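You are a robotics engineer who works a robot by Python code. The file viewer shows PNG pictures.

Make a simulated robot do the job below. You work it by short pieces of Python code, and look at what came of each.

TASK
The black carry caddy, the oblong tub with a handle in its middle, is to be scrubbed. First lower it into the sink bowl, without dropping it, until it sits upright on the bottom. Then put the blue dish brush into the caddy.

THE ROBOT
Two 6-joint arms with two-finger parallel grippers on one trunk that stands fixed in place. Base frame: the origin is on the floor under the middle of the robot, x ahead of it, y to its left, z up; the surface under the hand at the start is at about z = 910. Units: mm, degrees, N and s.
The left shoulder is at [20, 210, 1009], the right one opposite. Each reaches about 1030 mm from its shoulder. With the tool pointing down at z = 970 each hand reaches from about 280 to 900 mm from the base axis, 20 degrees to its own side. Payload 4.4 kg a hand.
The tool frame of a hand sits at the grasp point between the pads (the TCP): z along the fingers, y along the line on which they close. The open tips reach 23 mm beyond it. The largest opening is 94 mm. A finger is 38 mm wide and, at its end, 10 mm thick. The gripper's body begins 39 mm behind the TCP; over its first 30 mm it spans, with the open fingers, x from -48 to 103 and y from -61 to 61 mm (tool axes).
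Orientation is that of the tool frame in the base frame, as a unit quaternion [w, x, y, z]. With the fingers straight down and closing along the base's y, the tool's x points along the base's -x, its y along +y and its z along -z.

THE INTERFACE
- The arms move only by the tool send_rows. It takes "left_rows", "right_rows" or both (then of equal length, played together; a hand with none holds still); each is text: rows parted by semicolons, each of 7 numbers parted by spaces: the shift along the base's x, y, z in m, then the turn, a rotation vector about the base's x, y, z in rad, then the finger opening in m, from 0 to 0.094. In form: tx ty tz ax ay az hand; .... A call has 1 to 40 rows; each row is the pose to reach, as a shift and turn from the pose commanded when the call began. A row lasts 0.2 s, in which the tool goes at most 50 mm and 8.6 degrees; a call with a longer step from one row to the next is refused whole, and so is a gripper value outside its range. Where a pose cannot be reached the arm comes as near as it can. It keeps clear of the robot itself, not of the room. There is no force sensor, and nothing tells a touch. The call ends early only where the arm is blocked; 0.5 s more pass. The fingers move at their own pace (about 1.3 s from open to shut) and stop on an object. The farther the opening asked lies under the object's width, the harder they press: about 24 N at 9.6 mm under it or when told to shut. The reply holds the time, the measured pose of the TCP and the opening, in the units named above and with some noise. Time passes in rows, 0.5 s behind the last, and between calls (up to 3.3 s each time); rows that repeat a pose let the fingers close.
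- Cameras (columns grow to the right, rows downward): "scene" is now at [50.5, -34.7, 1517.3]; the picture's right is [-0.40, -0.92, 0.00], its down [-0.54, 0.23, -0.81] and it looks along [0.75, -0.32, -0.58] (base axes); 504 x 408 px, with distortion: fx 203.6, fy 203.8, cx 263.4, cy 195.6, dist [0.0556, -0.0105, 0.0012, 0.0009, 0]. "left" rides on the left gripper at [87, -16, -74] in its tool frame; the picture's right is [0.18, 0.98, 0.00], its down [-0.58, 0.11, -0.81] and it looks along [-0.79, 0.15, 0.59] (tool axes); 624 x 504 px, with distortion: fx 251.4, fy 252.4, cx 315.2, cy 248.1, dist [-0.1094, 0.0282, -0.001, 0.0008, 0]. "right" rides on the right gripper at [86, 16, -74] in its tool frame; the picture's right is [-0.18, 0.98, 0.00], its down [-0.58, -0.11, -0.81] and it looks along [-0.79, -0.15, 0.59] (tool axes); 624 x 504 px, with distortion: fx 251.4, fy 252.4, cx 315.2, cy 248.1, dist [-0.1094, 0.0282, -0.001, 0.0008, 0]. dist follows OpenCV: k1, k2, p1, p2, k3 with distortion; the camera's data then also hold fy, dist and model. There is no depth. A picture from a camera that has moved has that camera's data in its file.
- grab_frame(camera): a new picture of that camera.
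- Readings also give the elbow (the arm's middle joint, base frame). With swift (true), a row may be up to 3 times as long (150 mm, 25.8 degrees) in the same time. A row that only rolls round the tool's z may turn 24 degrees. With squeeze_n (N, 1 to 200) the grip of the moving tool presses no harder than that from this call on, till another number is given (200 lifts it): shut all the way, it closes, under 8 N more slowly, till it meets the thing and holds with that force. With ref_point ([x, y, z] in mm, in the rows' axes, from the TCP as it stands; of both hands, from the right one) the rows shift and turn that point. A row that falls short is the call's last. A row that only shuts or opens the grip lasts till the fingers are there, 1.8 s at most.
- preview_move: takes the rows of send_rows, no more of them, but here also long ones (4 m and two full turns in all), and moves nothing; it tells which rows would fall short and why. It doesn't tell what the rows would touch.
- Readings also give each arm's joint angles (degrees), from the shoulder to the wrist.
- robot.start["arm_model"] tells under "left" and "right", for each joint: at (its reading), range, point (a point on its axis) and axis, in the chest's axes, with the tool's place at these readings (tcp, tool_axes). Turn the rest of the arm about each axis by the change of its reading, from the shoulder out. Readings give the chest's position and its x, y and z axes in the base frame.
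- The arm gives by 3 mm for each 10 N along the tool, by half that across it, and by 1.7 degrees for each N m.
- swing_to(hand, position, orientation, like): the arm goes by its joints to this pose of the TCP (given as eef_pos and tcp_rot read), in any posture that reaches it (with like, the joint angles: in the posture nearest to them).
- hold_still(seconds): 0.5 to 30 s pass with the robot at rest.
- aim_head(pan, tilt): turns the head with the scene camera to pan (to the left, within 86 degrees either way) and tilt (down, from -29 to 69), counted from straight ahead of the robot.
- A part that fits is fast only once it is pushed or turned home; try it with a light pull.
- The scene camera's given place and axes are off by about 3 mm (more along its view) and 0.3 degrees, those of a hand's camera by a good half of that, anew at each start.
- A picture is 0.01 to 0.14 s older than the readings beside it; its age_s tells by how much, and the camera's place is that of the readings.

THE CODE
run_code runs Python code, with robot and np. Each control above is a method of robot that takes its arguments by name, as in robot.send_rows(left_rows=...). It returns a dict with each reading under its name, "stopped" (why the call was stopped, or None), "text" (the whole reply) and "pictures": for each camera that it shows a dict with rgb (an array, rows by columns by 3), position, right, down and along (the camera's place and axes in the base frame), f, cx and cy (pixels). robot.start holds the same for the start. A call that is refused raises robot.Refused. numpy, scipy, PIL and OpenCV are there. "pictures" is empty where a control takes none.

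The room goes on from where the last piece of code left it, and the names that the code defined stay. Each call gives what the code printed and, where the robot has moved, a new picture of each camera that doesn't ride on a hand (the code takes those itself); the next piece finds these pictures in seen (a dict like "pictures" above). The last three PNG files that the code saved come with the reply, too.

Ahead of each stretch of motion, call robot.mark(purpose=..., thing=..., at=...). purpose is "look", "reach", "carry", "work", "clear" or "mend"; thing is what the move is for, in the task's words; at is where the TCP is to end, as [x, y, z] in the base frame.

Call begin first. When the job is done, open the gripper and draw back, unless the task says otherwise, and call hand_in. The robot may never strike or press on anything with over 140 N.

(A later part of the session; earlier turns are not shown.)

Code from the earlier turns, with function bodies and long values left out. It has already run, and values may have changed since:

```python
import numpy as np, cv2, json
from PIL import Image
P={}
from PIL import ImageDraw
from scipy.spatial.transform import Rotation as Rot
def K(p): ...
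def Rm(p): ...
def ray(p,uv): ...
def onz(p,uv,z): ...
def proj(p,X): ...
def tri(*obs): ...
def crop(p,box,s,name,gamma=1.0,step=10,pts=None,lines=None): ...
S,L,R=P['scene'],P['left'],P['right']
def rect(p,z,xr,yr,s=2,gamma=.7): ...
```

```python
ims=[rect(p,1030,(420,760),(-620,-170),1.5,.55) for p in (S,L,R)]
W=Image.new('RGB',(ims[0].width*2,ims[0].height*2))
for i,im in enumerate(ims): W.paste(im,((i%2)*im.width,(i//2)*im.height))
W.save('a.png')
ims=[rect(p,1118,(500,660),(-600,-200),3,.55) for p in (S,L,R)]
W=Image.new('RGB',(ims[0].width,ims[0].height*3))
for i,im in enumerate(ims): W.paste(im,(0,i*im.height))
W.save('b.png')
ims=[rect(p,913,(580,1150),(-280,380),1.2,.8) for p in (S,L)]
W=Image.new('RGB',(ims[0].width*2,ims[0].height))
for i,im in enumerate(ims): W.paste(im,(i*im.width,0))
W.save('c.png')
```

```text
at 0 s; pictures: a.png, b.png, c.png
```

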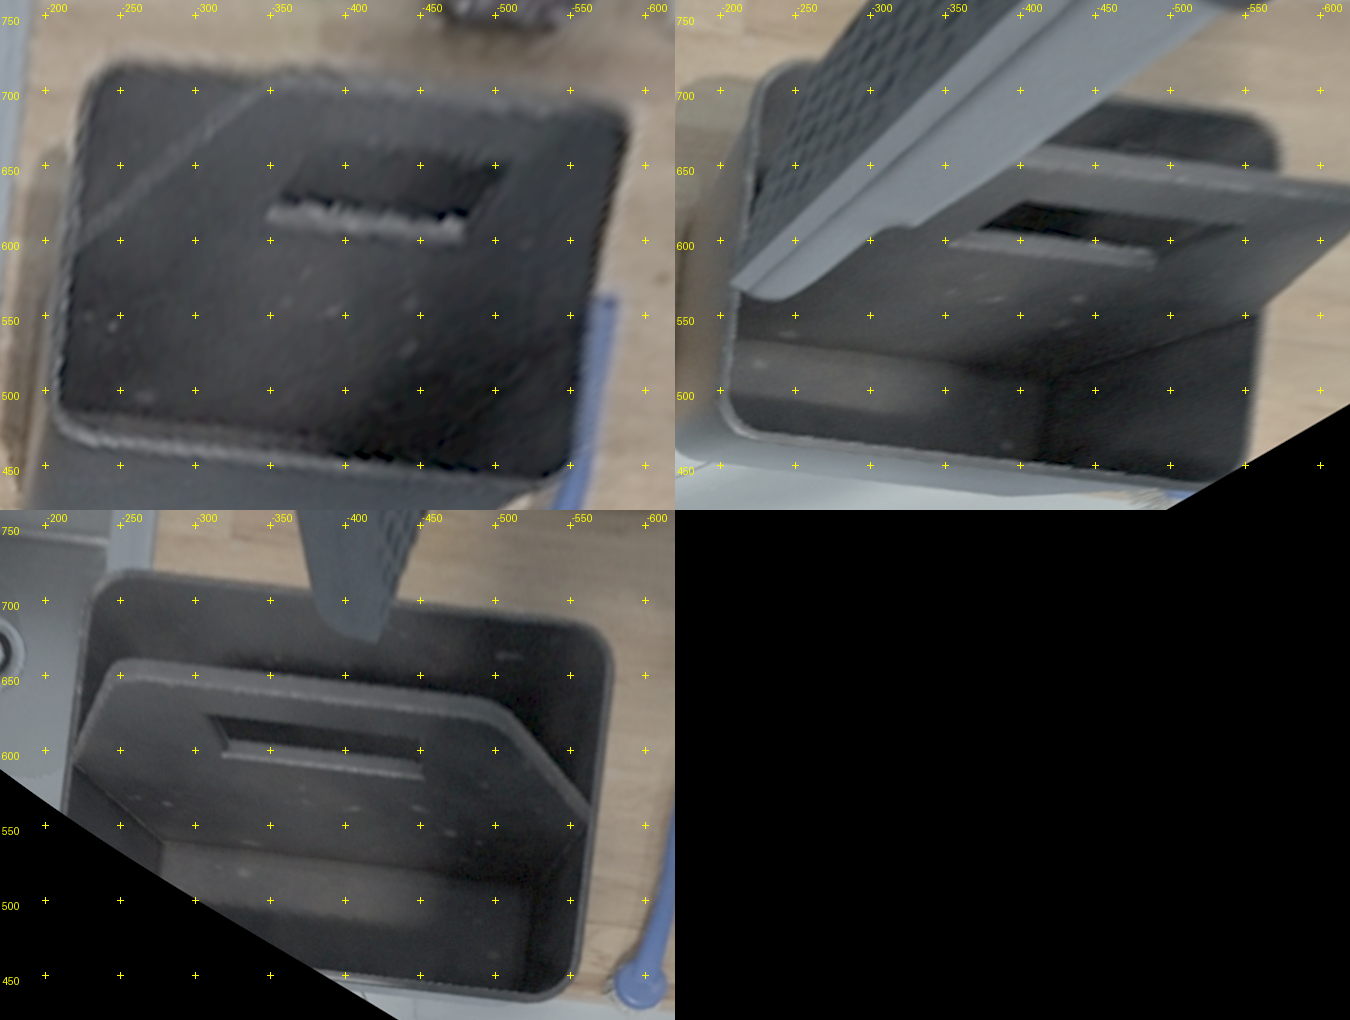

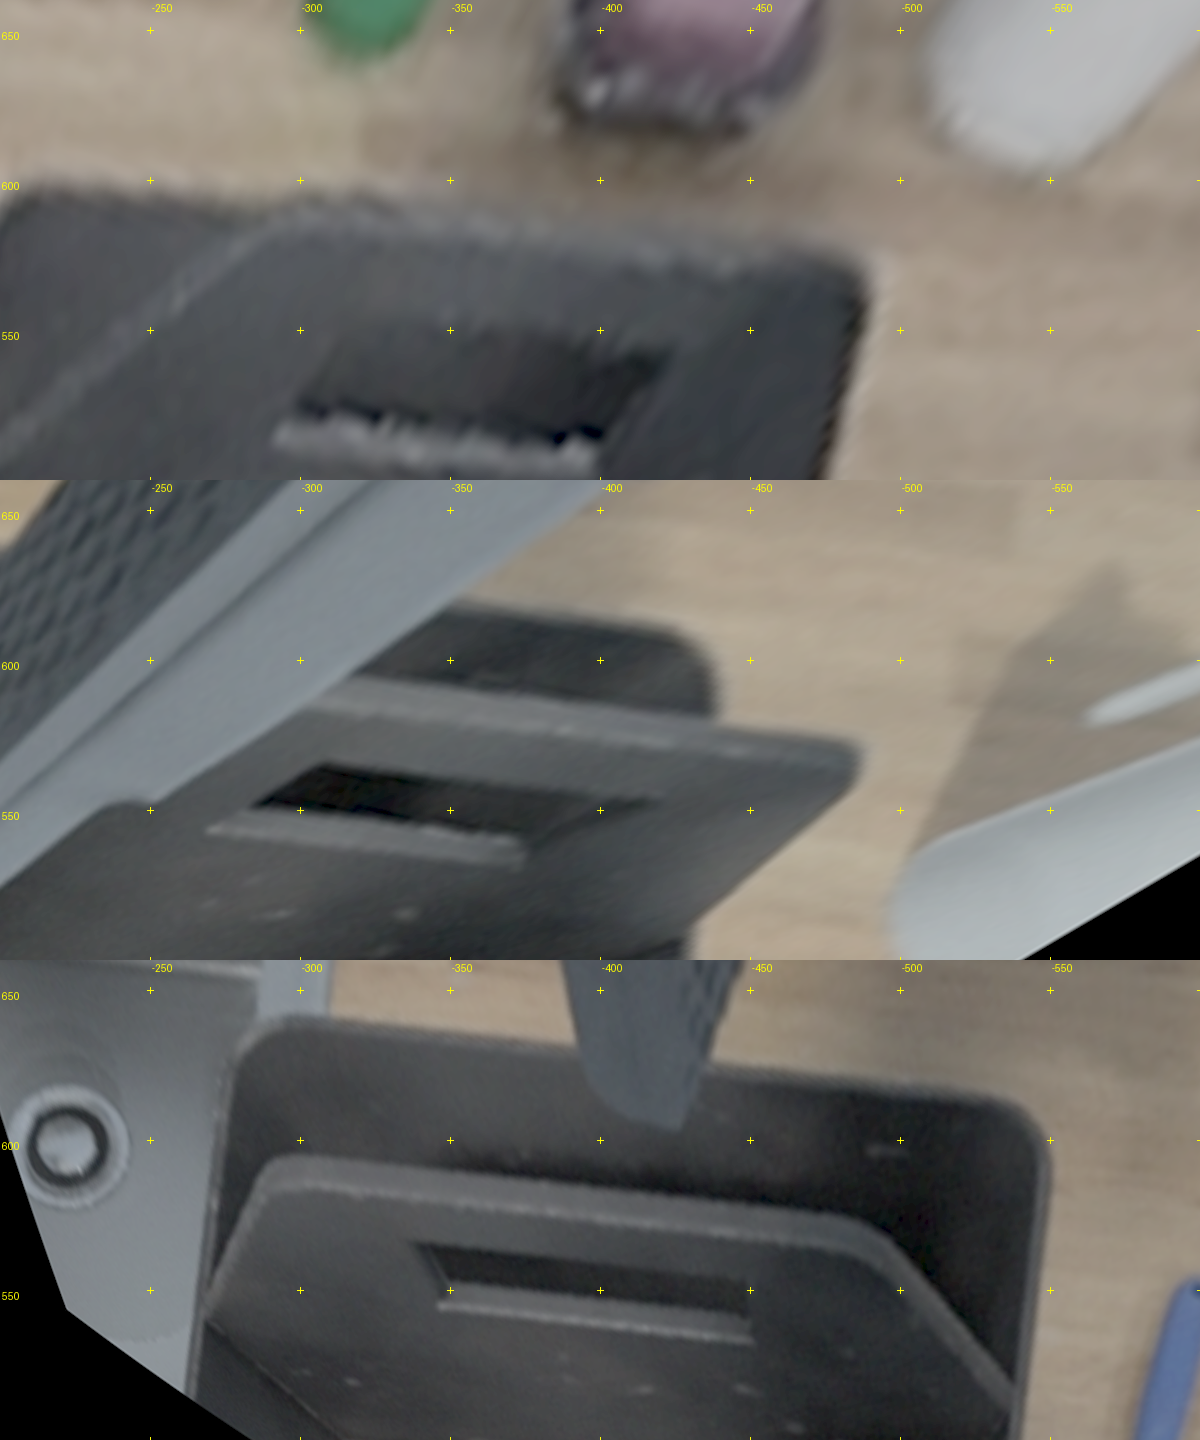

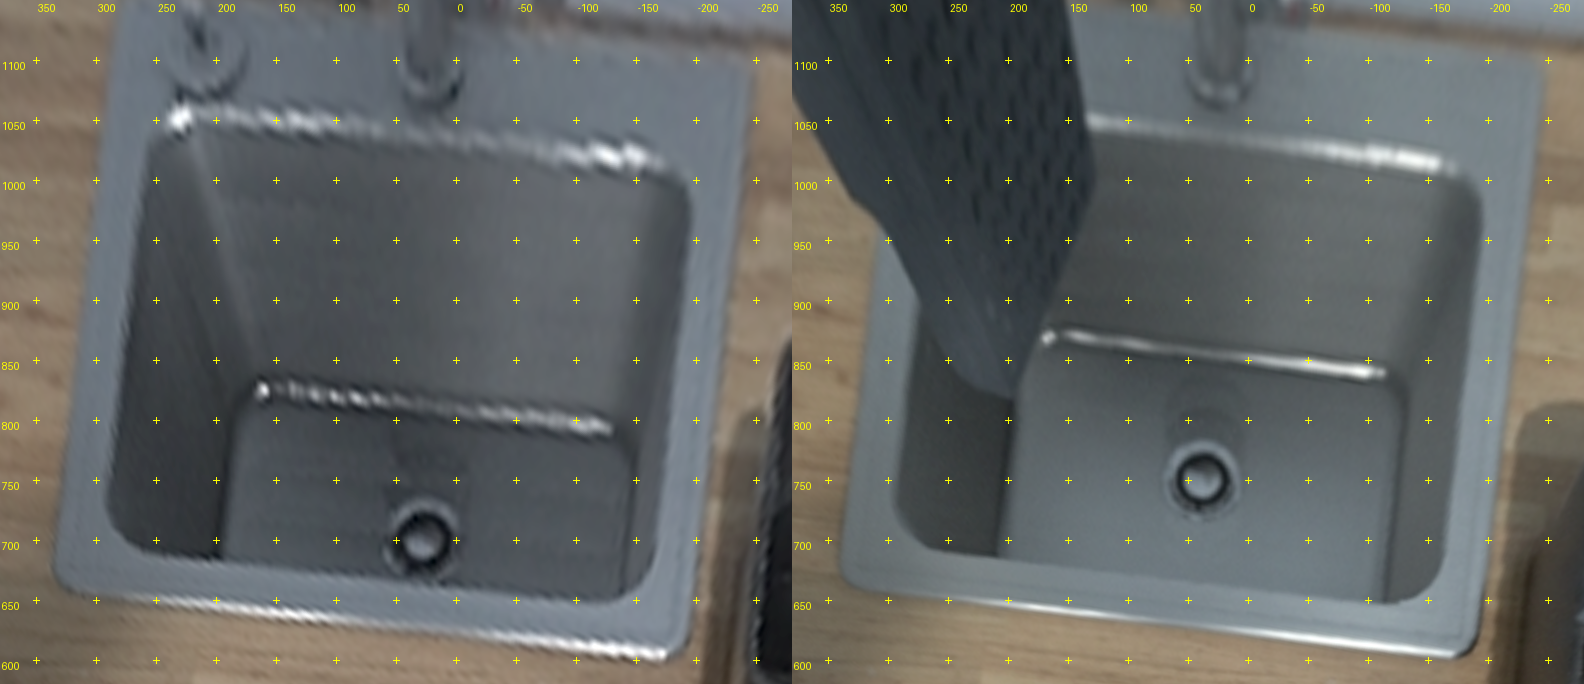

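```python
st=robot.start
def q2R(q): return Rot.from_quat([q[1],q[2],q[3],q[0]])
def R2q(r):
    q=r.as_quat(); return [q[3],q[0],q[1],q[2]]
TL=(np.array(st['left_eef_pos']),q2R(st['left_tcp_rot'])); TR=(np.array(st['right_eef_pos']),q2R(st['right_tcp_rot']))
def ring(T,z,hx0,hx1,hy):
    a=np.array([[hx0,-hy,z],[hx1,-hy,z],[hx1,hy,z],[hx0,hy,z],[hx0,-hy,z]],float)
    return T[0]+T[1].apply(a)
crop(S,(70,0,220,190),6,'a.png',0.6,lines=[ring(TL,-39,-20,20,55),ring(TL,-110,-45,45,45)])
crop(S,(330,0,450,140),8,'b.png',0.6,lines=[ring(TR,-39,-20,20,55),ring(TR,-110,-45,45,45)])
crop(L,(60,140,560,504),3,'c.png',0.6,step=20,lines=[ring(TL,-39,-20,20,55)])
```

```text
at 0 s; pictures: a.png, b.png, c.png
```

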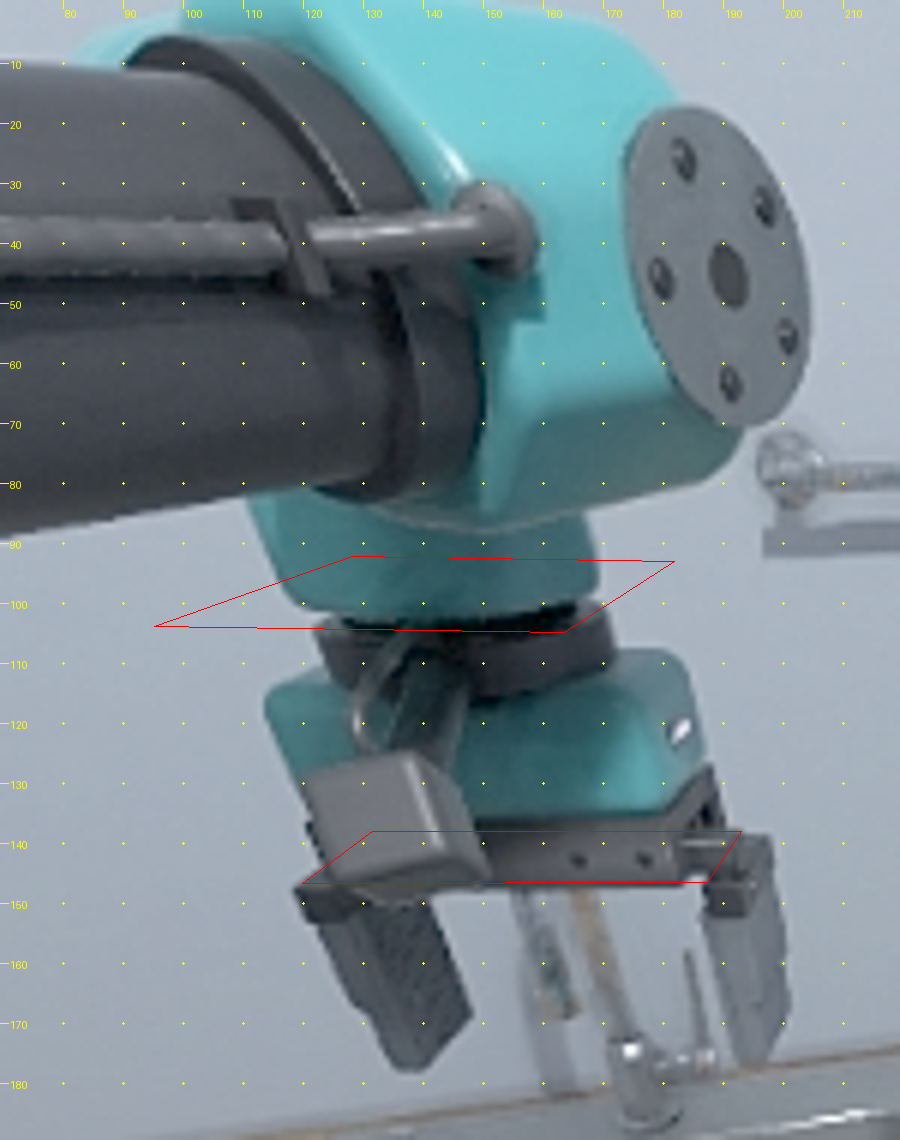

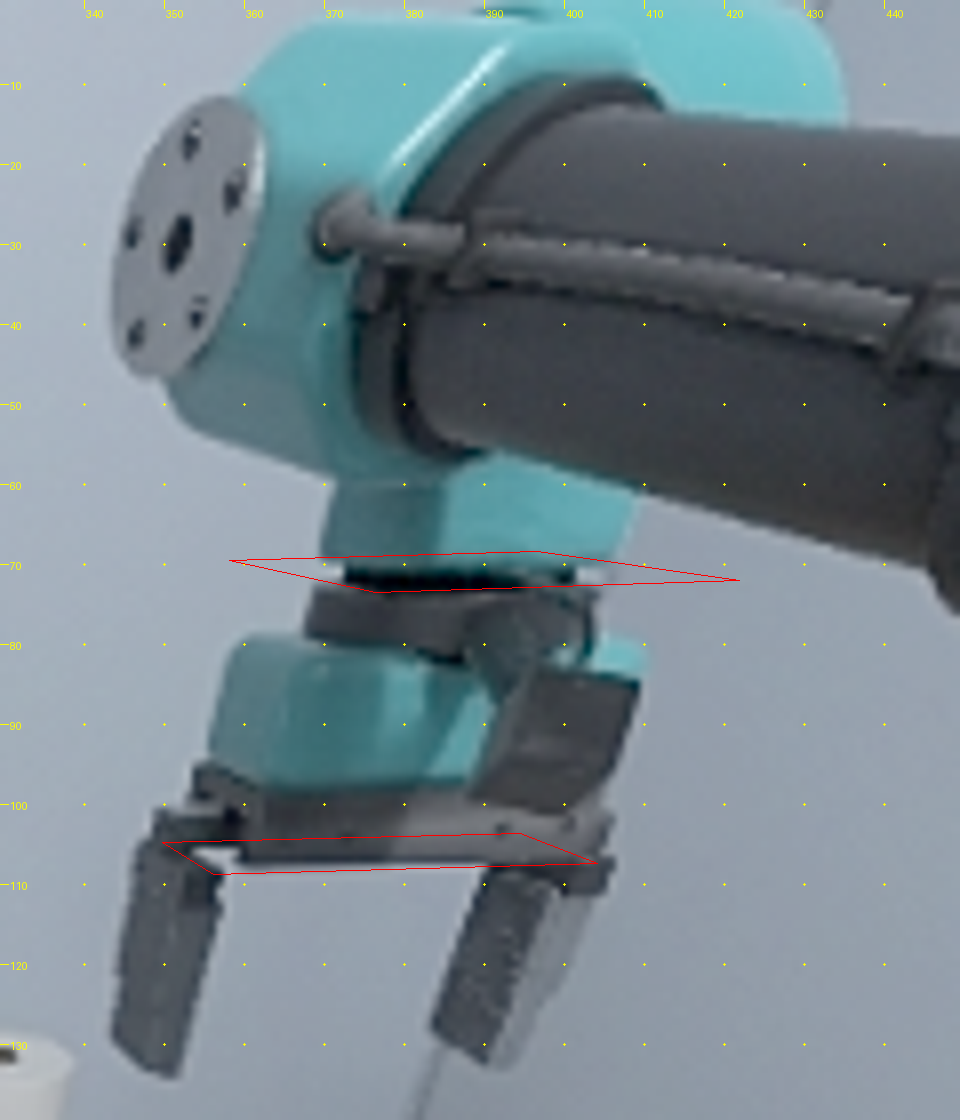

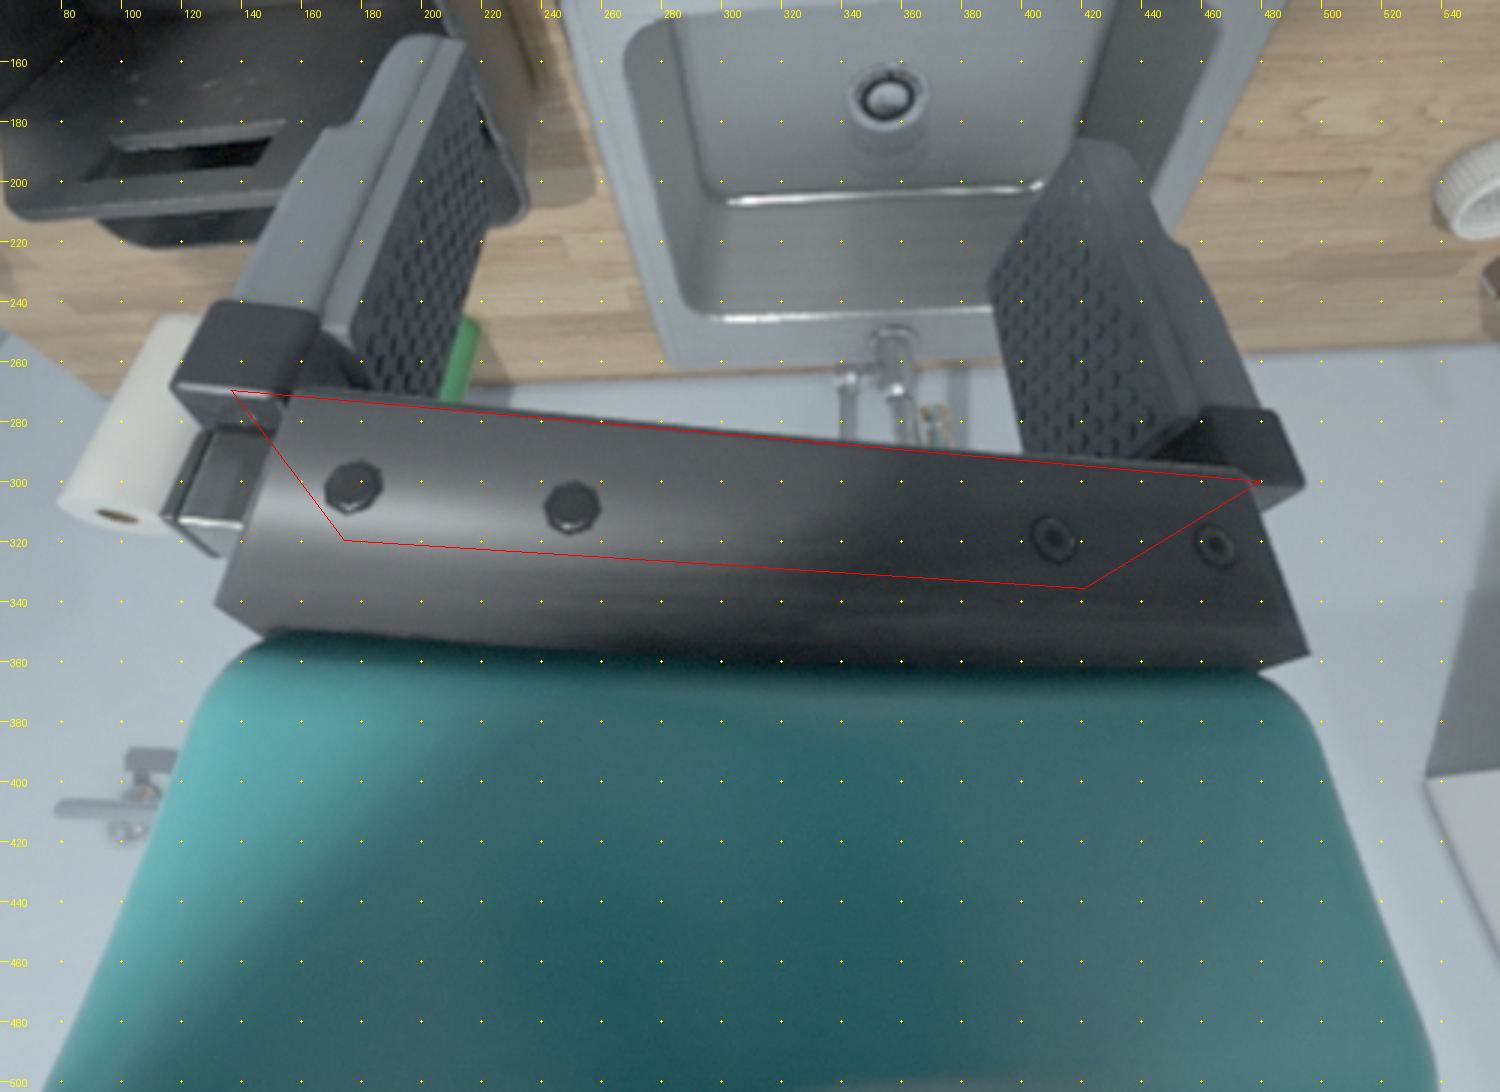

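```python
from scipy.spatial.transform import Slerp
from scipy.interpolate import PchipInterpolator
Z=np.array([0,0,1.])
def uv(yaw):
    a=np.radians(yaw); return np.array([np.cos(a),np.sin(a),0]),np.array([-np.sin(a),np.cos(a),0])
def leanR(yaw,lean):
    u,v=uv(yaw); l=np.radians(lean)
    z=np.sin(l)*v-np.cos(l)*Z; x=np.cos(l)*v+np.sin(l)*Z
    return Rot.from_matrix(np.array([x,np.cross(z,x),z]).T)
cmd={'p':np.array([432.6,-492.6,1360.2]),'R':TR[1],'g':94.}
def rowstr(poses):
    out=[]
    for p,r,g in poses:
        d=(np.array(p)-cmd['p'])/1000; a=(r*cmd['R'].inv()).as_rotvec()
        out.append(' '.join(f'{x:.5f}' for x in [*d,*a,min(g,94)/1000]))
    return '; '.join(out)
def path(wps,vmax=40,wmax=7,ease=True,n=None):
    pts=[(cmd['p'],cmd['R'],cmd['g'])]+wps
    c=[0]
    for a,b in zip(pts,pts[1:]):
        c.append(c[-1]+max(np.linalg.norm(np.array(b[0])-a[0])/vmax,np.degrees((b[1]*a[1].inv()).magnitude())/wmax,.05))
    c=np.array(c); fp=PchipInterpolator(c,np.array([p[0] for p in pts])); fr=Slerp(c,Rot.concatenate([p[1] for p in pts]))
    n=n or int(np.ceil(c[-1]))+(2 if ease else 0)
    w=np.ones(n)
    if ease and n>=4: w[0]=w[-1]=.35; w[1]=w[-2]=.75
    s=np.minimum(np.cumsum(w)/w.sum()*c[-1],c[-1])
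    return [(fp(t),fr(t),float(np.interp(t,c,[p[2] for p in pts]))) for t in s]
def go(poses,**k):
    r=robot.send_rows(right_rows=rowstr(poses),**k)
    if r['stopped'] is None:
        cmd.update(p=np.array(poses[-1][0],float),R=poses[-1][1],g=poses[-1][2])
    e=(q2R(r['right_tcp_rot'])*poses[-1][1].inv()).as_rotvec()
    print('stopped',r['stopped'],'t',r['t'],'pos',r['right_eef_pos'],'err',(np.array(r['right_eef_pos'])-poses[-1][0]).round(1),'rot err',np.degrees(e).round(2),'gap',r['right_finger_gap'],'joints',r['right_joint angles'],'elbow',r['right_elbow'])
    return r
def prev(poses): print(robot.preview_move(right_rows=rowstr(poses))['text'])
def snap(c): return robot.grab_frame(camera=c)['pictures'][c]
cu,cv_=uv(-6.2); su,sv=uv(-5.8); SC=np.array([852,50,0.])
Rg=leanR(-6.2,30); G=np.array([577.7,-389.5,1113])-4*cv_
tz=Rg.apply([0,0,1])
pre=G-75*tz
Rs=leanR(-5.8,30)
top=SC-48*su-29*sv+1138*Z; bot=SC-38*su-29*sv+943*Z
prev([(pre,Rg,50),(G,Rg,50),(G+30*Z,Rg,0),(top,Rs,0),(bot,Rs,0)])
# wrist housing size
for T,px,ax,w in [(TL,(191,45.5),[0.7577,0.6526,0],[448.7,-4,1517.3]),(TR,(351.7,29.8),[0.1004,0.9949,0],[432.3,-492.3,1537.4])]:
    ts=np.arange(-100,100,.5); e=np.linalg.norm(proj(S,np.array(w)+ts[:,None]*np.array(ax))-px,axis=1); print('disc at',ts[e.argmin()],e.min())
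# rail corners in tool frame
for px in [(131,341),(496.5,357.5),(158,268),(471,295.5)]:
    o,d=ray(L,px); o=TL[1].inv().apply(o-TL[0]); d=TL[1].inv().apply(d); print(px,[(o+d*(x-o[0])/d[0]).round(1) for x in (18,20,22)])
for px in [(178,150),]: pass
o,d=ray(S,(181.5,136)); print('scene rail corner',[TL[1].inv().apply(o+d*t-TL[0]).round(1) for t in range(385,420,5)])
```

```text
every row is in reach
disc at -100.0 7.4388832911080875
disc at 99.5 5.078486362798045
(131, 341) [array([ 18. , -49.9, -58.1]), array([ 20. , -48.9, -58.5]), array([ 22. , -47.9, -59. ])]
(496.5, 357.5) [array([ 18. ,  55.3, -57.9]), array([ 20. ,  53.2, -58.4]), array([ 22. ,  51.1, -58.9])]
(158, 268) [array([ 18. , -50.4, -36.7]), array([ 20. , -49.3, -37.8]), array([ 22. , -48.3, -38.8])]
(471, 295.5) [array([ 18. ,  54. , -36.4]), array([ 20. ,  51.9, -37.5]), array([ 22. ,  49.9, -38.6])]
scene rail corner [array([ 16. , -48.1, -55.8]), array([ 11.5, -46.4, -54.3]), array([  7.1, -44.8, -52.7]), array([  2.6, -43.2, -51.1]), array([ -1.8, -41.5, -49.5]), array([ -6.3, -39.9, -47.9]), array([-10.8, -38.3, -46.4])]
at 0 s; pictures: scene
```

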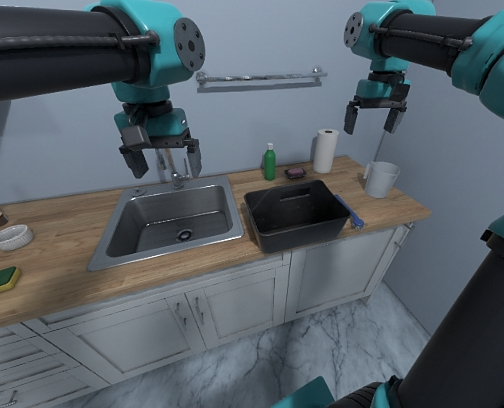

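```python
for T,px,ax,w in [(TL,(191,45.5),[0.7577,0.6526,0],[448.7,-4,1517.3]),(TR,(351.7,29.8),[0.1004,0.9949,0],[432.3,-492.3,1537.4])]:
    ts=np.arange(-200,200,.5); e=np.linalg.norm(proj(S,np.array(w)+ts[:,None]*np.array(ax))-px,axis=1); print('disc at',ts[e.argmin()],e.min(),proj(S,w))
am=st['arm_model']
def fk(side,q):
    m=am[side]; pts=[np.array(p,float) for p in m['point']]; axs=[np.array(a,float) for a in m['axis']]; tcp=np.array(m['tcp'],float); Rt=np.array(m['tool_axes']).T
    for i in range(7):
        if np.linalg.norm(axs[i])<.5: continue
        r=Rot.from_rotvec(axs[i]/np.linalg.norm(axs[i])*np.radians(q[i]-m['at'][i])); o=pts[i].copy()
        for j in range(i+1,7): pts[j]=o+r.apply(pts[j]-o); axs[j]=r.apply(axs[j])
        tcp=o+r.apply(tcp-o); Rt=r.as_matrix()@Rt
    ch=np.array([0,0,1009.]); return [p+ch for p in pts],axs,tcp+ch,Rt
lines=[]
for side in ('left','right'):
    pts,axs,tcp,Rt=fk(side,am[side]['at'])
    lines+= [np.linspace(pts[4],pts[5],10),np.linspace(pts[5],tcp,10),np.linspace(pts[5]-70*axs[5],pts[5]+70*axs[5],10)]
    print(side,pts[4],pts[5],axs[4],axs[5])
crop(S,(0,0,504,200),3,'a.png',0.7,step=20,lines=lines)
```

```text
disc at -111.5 0.9364305642208989 [[126.5295324   43.01036749]]
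disc at 110.5 0.40690746667160316 [[400.21192768  29.71026685]]
left [ 231.   140.6 1505.8] [ 448.7   -4.  1517.5] [-0.6519  0.7569 -0.0463] [ 7.577e-01  6.526e-01 -1.000e-04]
right [ 191.5 -397.  1500.6] [ 432.3 -492.3 1537.6] [ 0.9842 -0.0993  0.1469] [0.1004 0.9949 0.    ]
at 0 s; pictures: a.png
```

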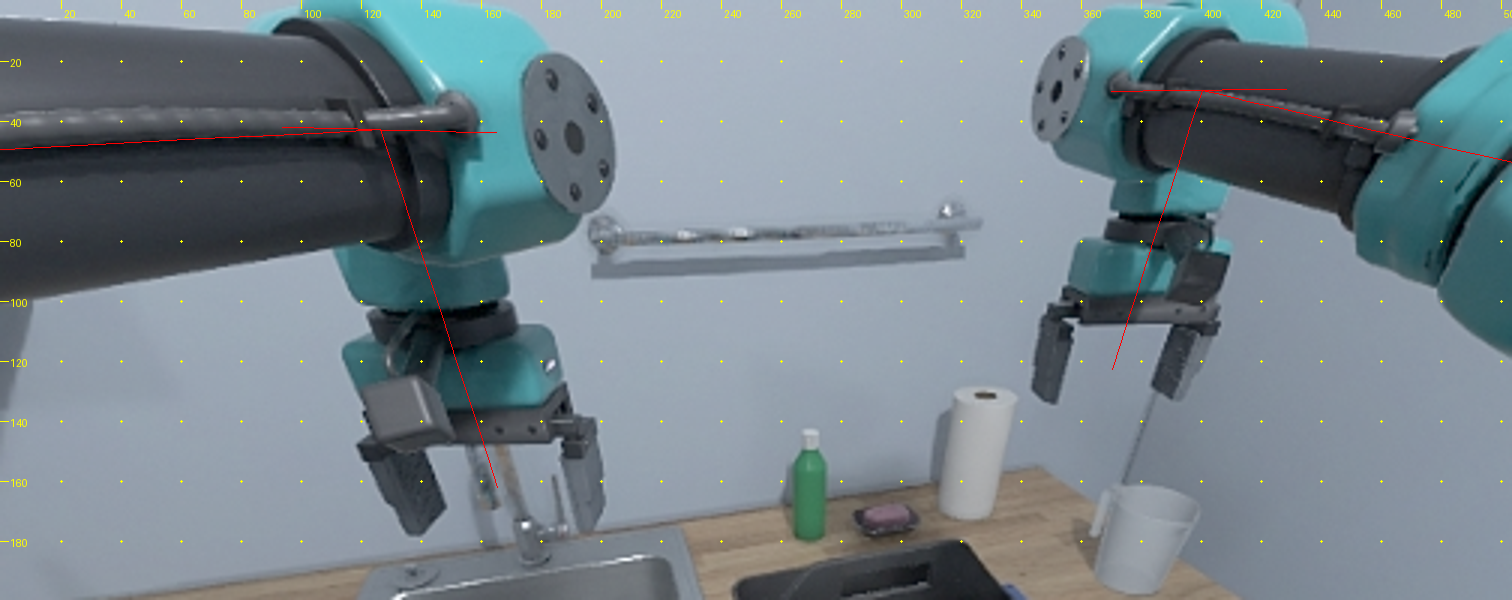

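```python
from scipy.optimize import least_squares
def ik(p,R_,q0,side='right'):
    idx=[0,1,3,4,5,6]
    def f(x):
        q=np.zeros(7);q[idx]=x; _,_,t,Rt=fk(side,q)
        return np.r_[t-p,200*(Rot.from_matrix(Rt)*R_.inv()).as_rotvec()]
    s=least_squares(f,np.array(q0,float)[idx]); q=np.zeros(7);q[idx]=s.x; return q,np.linalg.norm(s.fun)
def armpts(q):
    pts,axs,tcp,Rt=fk('right',q); w=pts[5]; a=axs[5]; f=axs[4]; b=np.cross(a,f)
    out={}
    th=np.linspace(0,2*np.pi,24,endpoint=False)
    out['housing']=np.array([w+t*a+58*(np.cos(k)*f+np.sin(k)*b) for t in np.linspace(-55,112,12) for k in th])
    out['fore']=np.array([pts[4]+(w+45*a-pts[4])*t+55*(np.cos(k)*a+np.sin(k)*b) for t in np.linspace(0,.85,12) for k in th])
    box=lambda xs,ys,zs: np.array([tcp+Rt@np.array([x,y,z]) for x in np.linspace(*xs,5) for y in np.linspace(*ys,5) for z in np.linspace(*zs,5)])
    out['body']=box((-30,30),(-52,52),(-125,-39)); out['cam']=box((65,105),(-5,37),(-100,-55))
    return out,pts,axs
spout=np.array([[888.5,46,z] for z in range(1120,1300,5)])
lh=np.array([[448,-3,z] for z in range(1320,1520,10)])
q=am['right']['at']
for name,p,R_ in [('pre',pre,Rg),('G',G,Rg),('mid',(G+30*Z+top)/2,Rg),('top',top,Rs)]+[(f'd{t:.1f}',top+(bot-top)*t,Rs) for t in (.25,.5,.75,1)]:
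    q,e=ik(p,R_,q); o,pts,axs=armpts(q)
    print(name,p.round(),q.round(),round(e,1),{k:round(np.linalg.norm(v[:,None]-spout,axis=2).min()-14) for k,v in o.items()},'lefthand',round(min(np.linalg.norm(v[:,None]-lh,axis=2).min() for v in o.values())),'elbow',pts[3].round(),axs[5].round(2))
```

```text
pre [ 573. -431. 1178.] [11. 20.  0. 77. 10. 82. 83.] 0.0 {'housing': 514, 'fore': 567, 'body': 530, 'cam': 484} lefthand 381 elbow [ 213. -392. 1396.] [0.21 0.84 0.5 ]
G [ 577. -393. 1113.] [10. 21.  0. 87. 11. 71. 82.] 0.0 {'housing': 478, 'fore': 535, 'body': 495, 'cam': 451} lefthand 362 elbow [ 224. -388. 1392.] [0.23 0.84 0.5 ]
mid [ 689. -184. 1140.] [ -9.  34.   0.  73.  10.  69. 102.] 0.0 {'housing': 253, 'fore': 338, 'body': 258, 'cam': 217} lefthand 209 elbow [ 310. -290. 1369.] [-0.11  0.86  0.49]
top [ 801.   26. 1138.] [-22.  63.   0.  26.   8.  85. 117.] 0.0 {'housing': 63, 'fore': 147, 'body': 26, 'cam': 34} lefthand 78 elbow [ 423. -118. 1231.] [-0.37  0.81  0.45]
d0.2 [ 804.   26. 1089.] [-21.  62.   0.  36.   8.  76. 114.] 0.0 {'housing': 56, 'fore': 151, 'body': 24, 'cam': 31} lefthand 89 elbow [ 423. -130. 1237.] [-0.33  0.83  0.46]
d0.5 [ 806.   25. 1040.] [-20.  62.   0.  41.   9.  70. 112.] 0.0 {'housing': 51, 'fore': 141, 'body': 31, 'cam': 29} lefthand 105 elbow [ 428. -136. 1229.] [-0.3   0.84  0.46]
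d0.8 [809.  25. 992.] [-18.  64.   0.  45.   9.  66. 110.] 0.0 {'housing': 45, 'fore': 133, 'body': 51, 'cam': 26} lefthand 125 elbow [ 436. -138. 1215.] [-0.26  0.84  0.47]
d1.0 [811.  25. 943.] [-17.  66.   0.  47.  10.  62. 108.] 0.0 {'housing': 40, 'fore': 124, 'body': 74, 'cam': 41} lefthand 150 elbow [ 445. -138. 1195.] [-0.23  0.85  0.48]
at 0 s; pictures: none, as the robot has not moved
```

```python
poses=path([(pre,Rg,56)],vmax=40,wmax=7.5)
n=len(poses); s=np.array([np.linalg.norm(p[0]-cmd['p']) for p in poses]); s/=s[-1]
left='; '.join(f'0 {0.15*t:.4f} {0.02*t:.4f} 0 0 0 0.094' for t in s)
print(n, robot.preview_move(right_rows=rowstr(poses),left_rows=left)['text'])
robot.mark(purpose='reach',thing='black carry caddy',at=G.round().tolist())
r=go(poses,left_rows=left)
R1=snap('right'); L1=snap('left'); S1=snap('scene')
def rrect(c,yaw,hu,hv,rad,z):
    u,v=uv(yaw); out=[]
    for su_,sv_,a0 in [(1,1,0),(-1,1,90),(-1,-1,180),(1,-1,270)]:
        for a in np.radians(np.linspace(a0,a0+90,6)):
            out.append(np.array([c[0],c[1],z])+(su_*(hu-rad)+rad*np.cos(a))*u+(sv_*(hv-rad)+rad*np.sin(a))*v)
    out.append(out[0]); out=np.array(out)
    return np.concatenate([np.linspace(a,b,8) for a,b in zip(out,out[1:])])
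CC=np.array([577.7,-389.5,0])
crop(R1,(0,0,624,360),2,'a.png',0.6,step=20,lines=[rrect(CC,-6.2,128,177,28,1031),rrect(CC,-6.2,5,100,1,1121)],pts=[G])
crop(L1,(0,0,624,360),2,'b.png',0.7,step=20,lines=[rrect(SC,-5.8,185,230,40,913)])
crop(S1,(60,60,400,290),4,'c.png',0.7,step=20,lines=[rrect(SC,-5.8,185,230,40,913)])
```

```text
13 every row is in reach
stopped None t 3.4 pos [573.0, -432.2, 1178.3] err [-0.2 -1.4  0.3] rot err [0.06 0.3  0.07] gap 56.2 joints [11.3, 19.9, 0.0, 77.1, 10.2, 82.2, 83.2] elbow [214.6, -392.3, 1394.8]
at 3 s; pictures: scene, a.png, b.png, c.png
```

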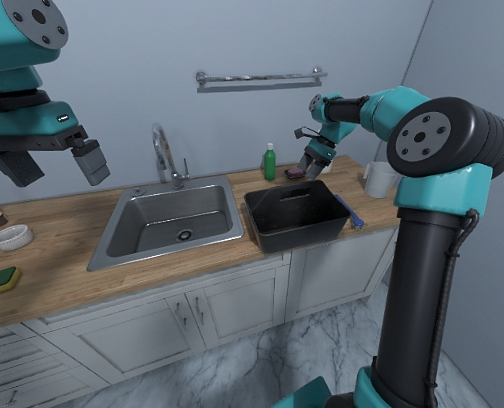

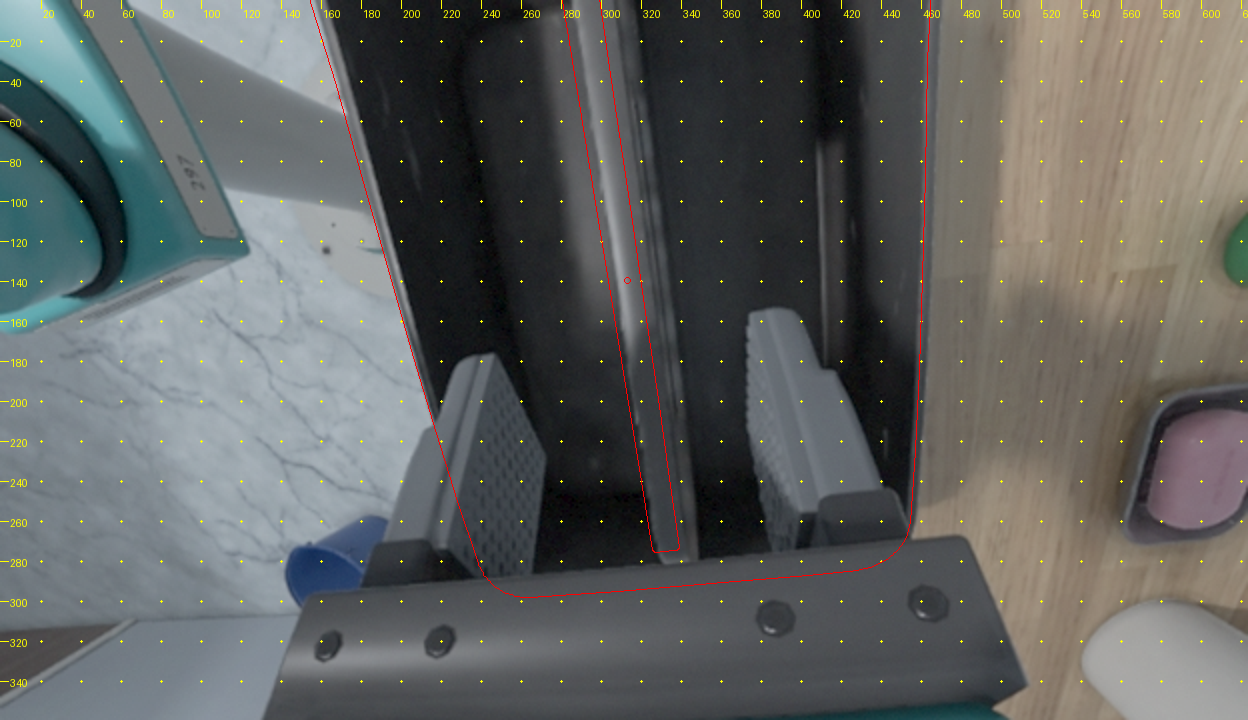

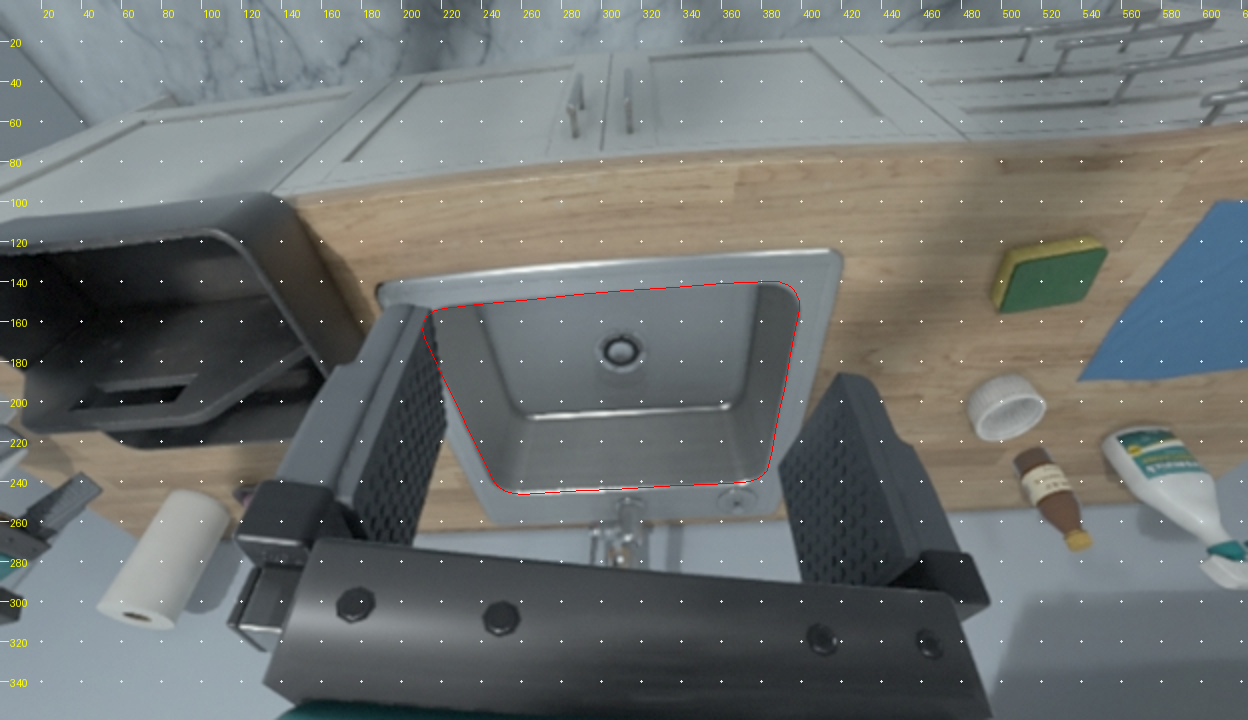

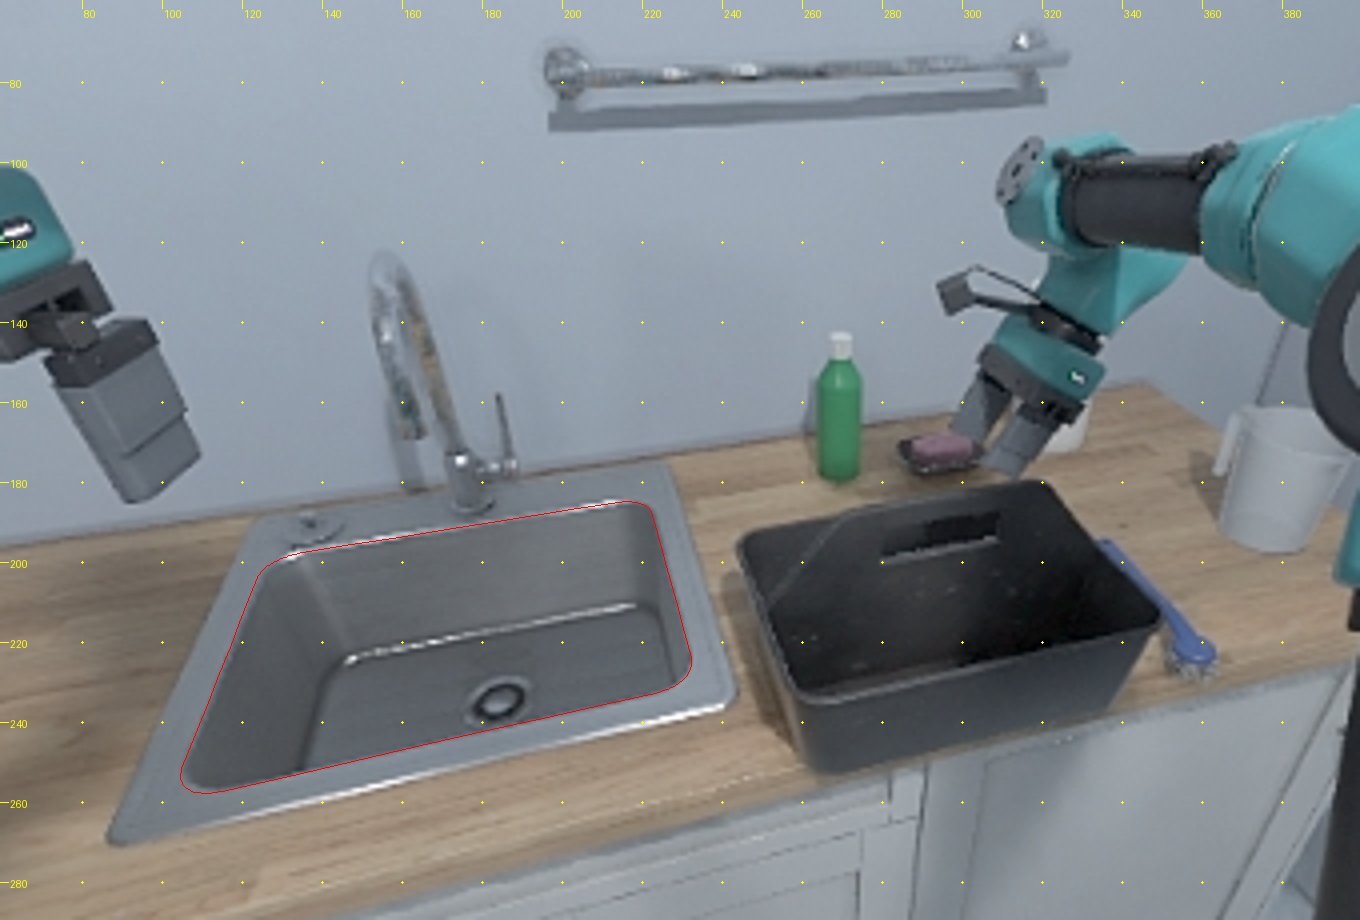

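```python
Tm=(np.array(r['right_eef_pos']),q2R(r['right_tcp_rot']))
pad=lambda s:Tm[0]+Tm[1].apply(np.array([[19,s*28,-30],[19,s*28,23],[-19,s*28,23],[-19,s*28,-30]],float))
crop(R1,(200,0,460,300),4,'a.png',0.5,step=20,lines=[rrect(CC,-6.2,5,100,1,1121),pad(1),pad(-1)],pts=[G])
rect(R1,1121,(530,630),(-520,-280),5,.5).save('b.png')
rect(R1,1031,(420,740),(-600,-230),3,.5).save('c.png')
```

```text
at 3 s; pictures: a.png, b.png, c.png
```

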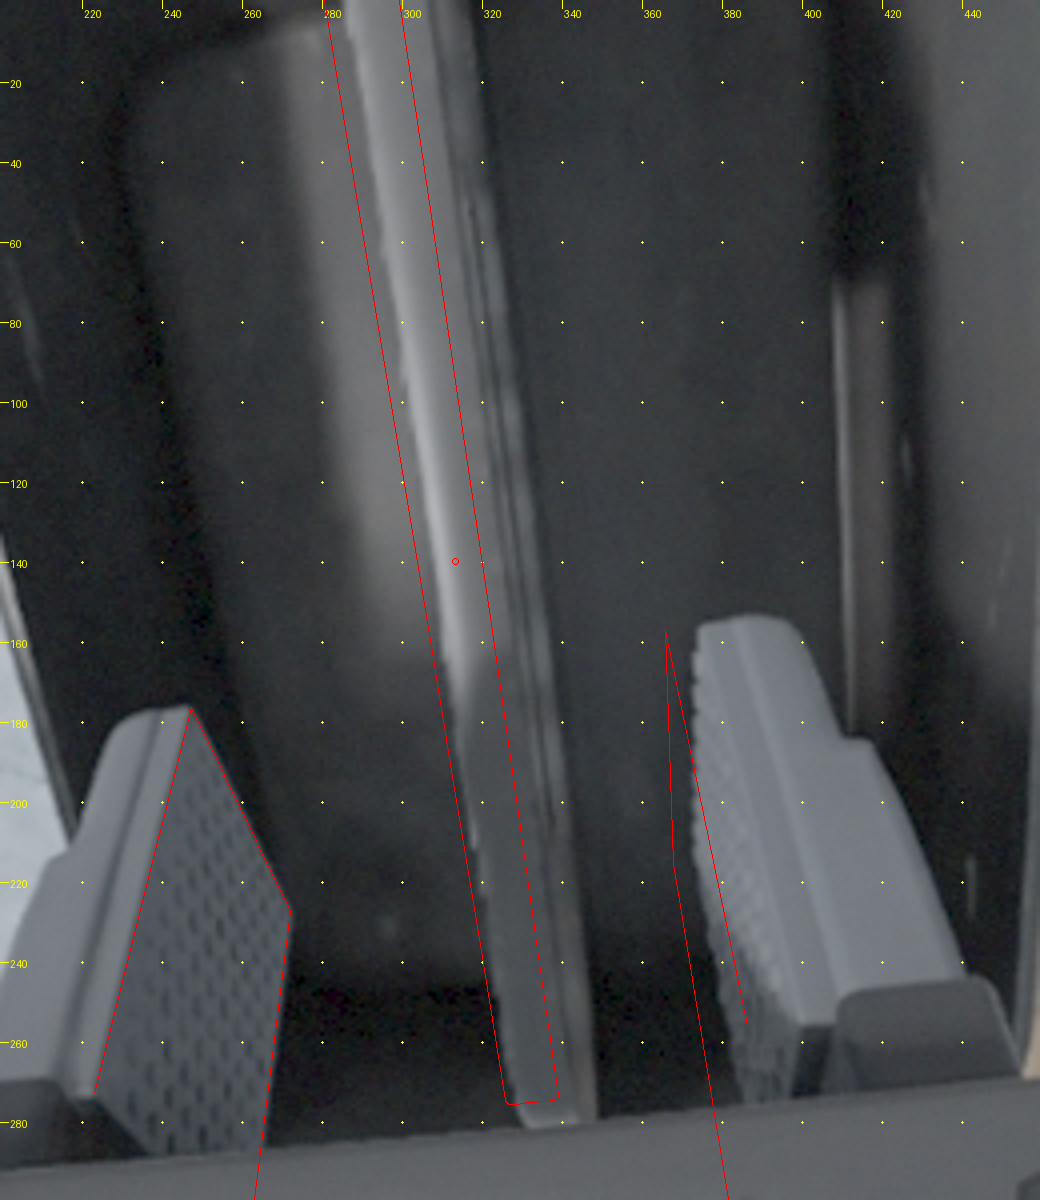

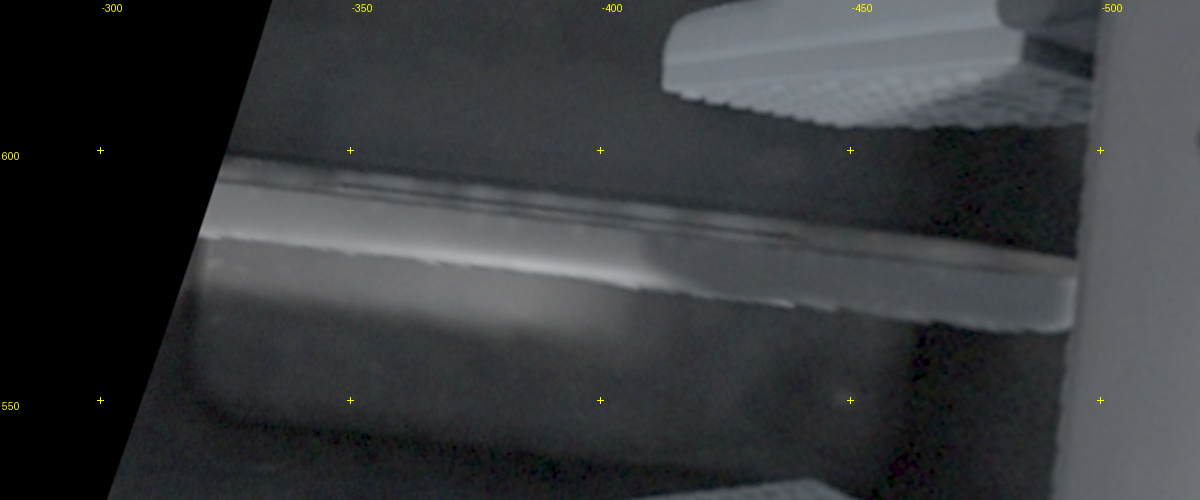

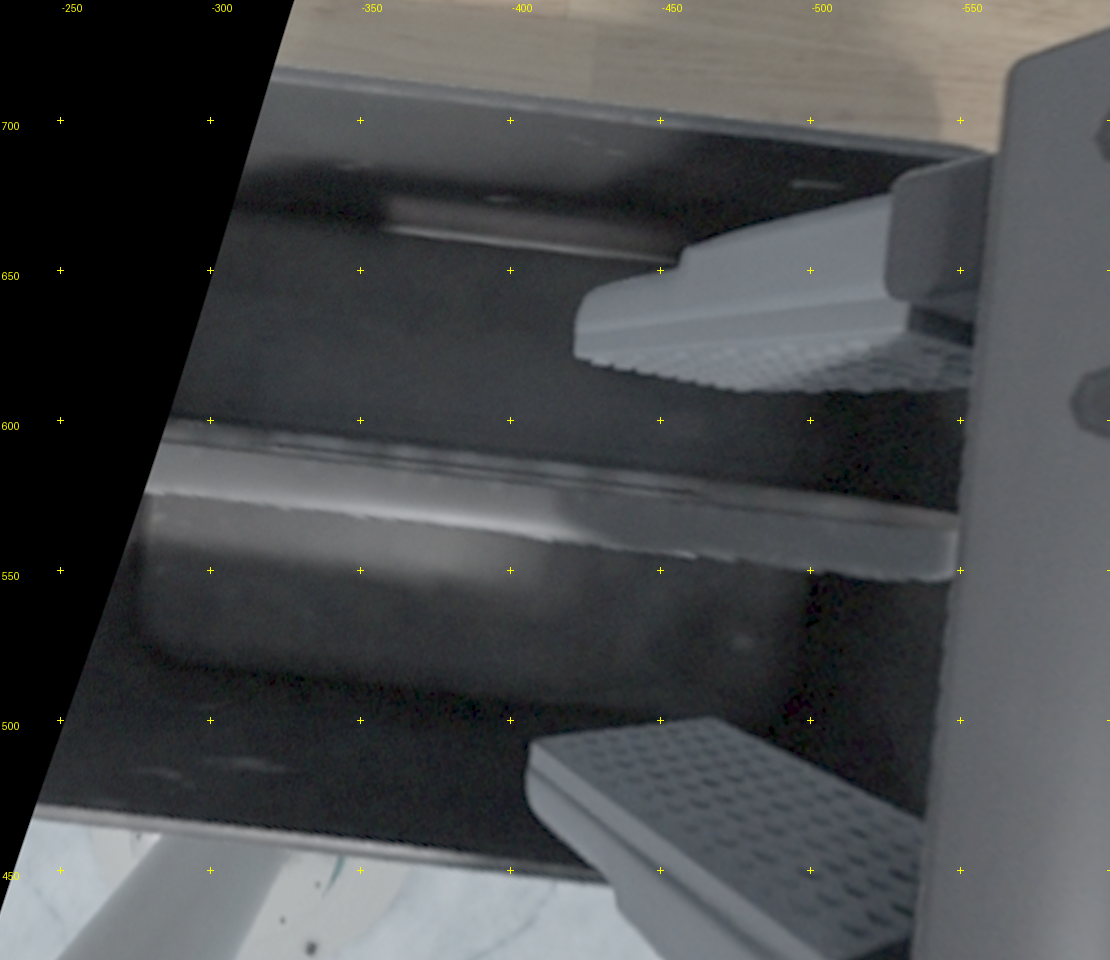

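```python
G=np.array([577.8,-389.5,1112.5])-3*cv_
robot.mark(purpose='reach',thing='black carry caddy',at=G.round().tolist())
poses=path([(G,Rg,36)],vmax=25)+[(G,Rg,0)]
r=go(poses)
R2=snap('right'); S2=snap('scene')
crop(R2,(0,0,624,360),2,'a.png',0.6,step=20)
crop(S2,(230,130,380,265),7,'b.png',0.55)
```

```text
stopped None t 5.6 pos [577.1, -393.1, 1112.3] err [-0.4 -0.6 -0.2] rot err [-0.13  0.13  0.11] gap 12.1 joints [9.9, 21.1, 0.0, 86.7, 10.6, 71.0, 82.4] elbow [224.9, -386.1, 1394.8]
at 6 s; pictures: scene, a.png, b.png
```

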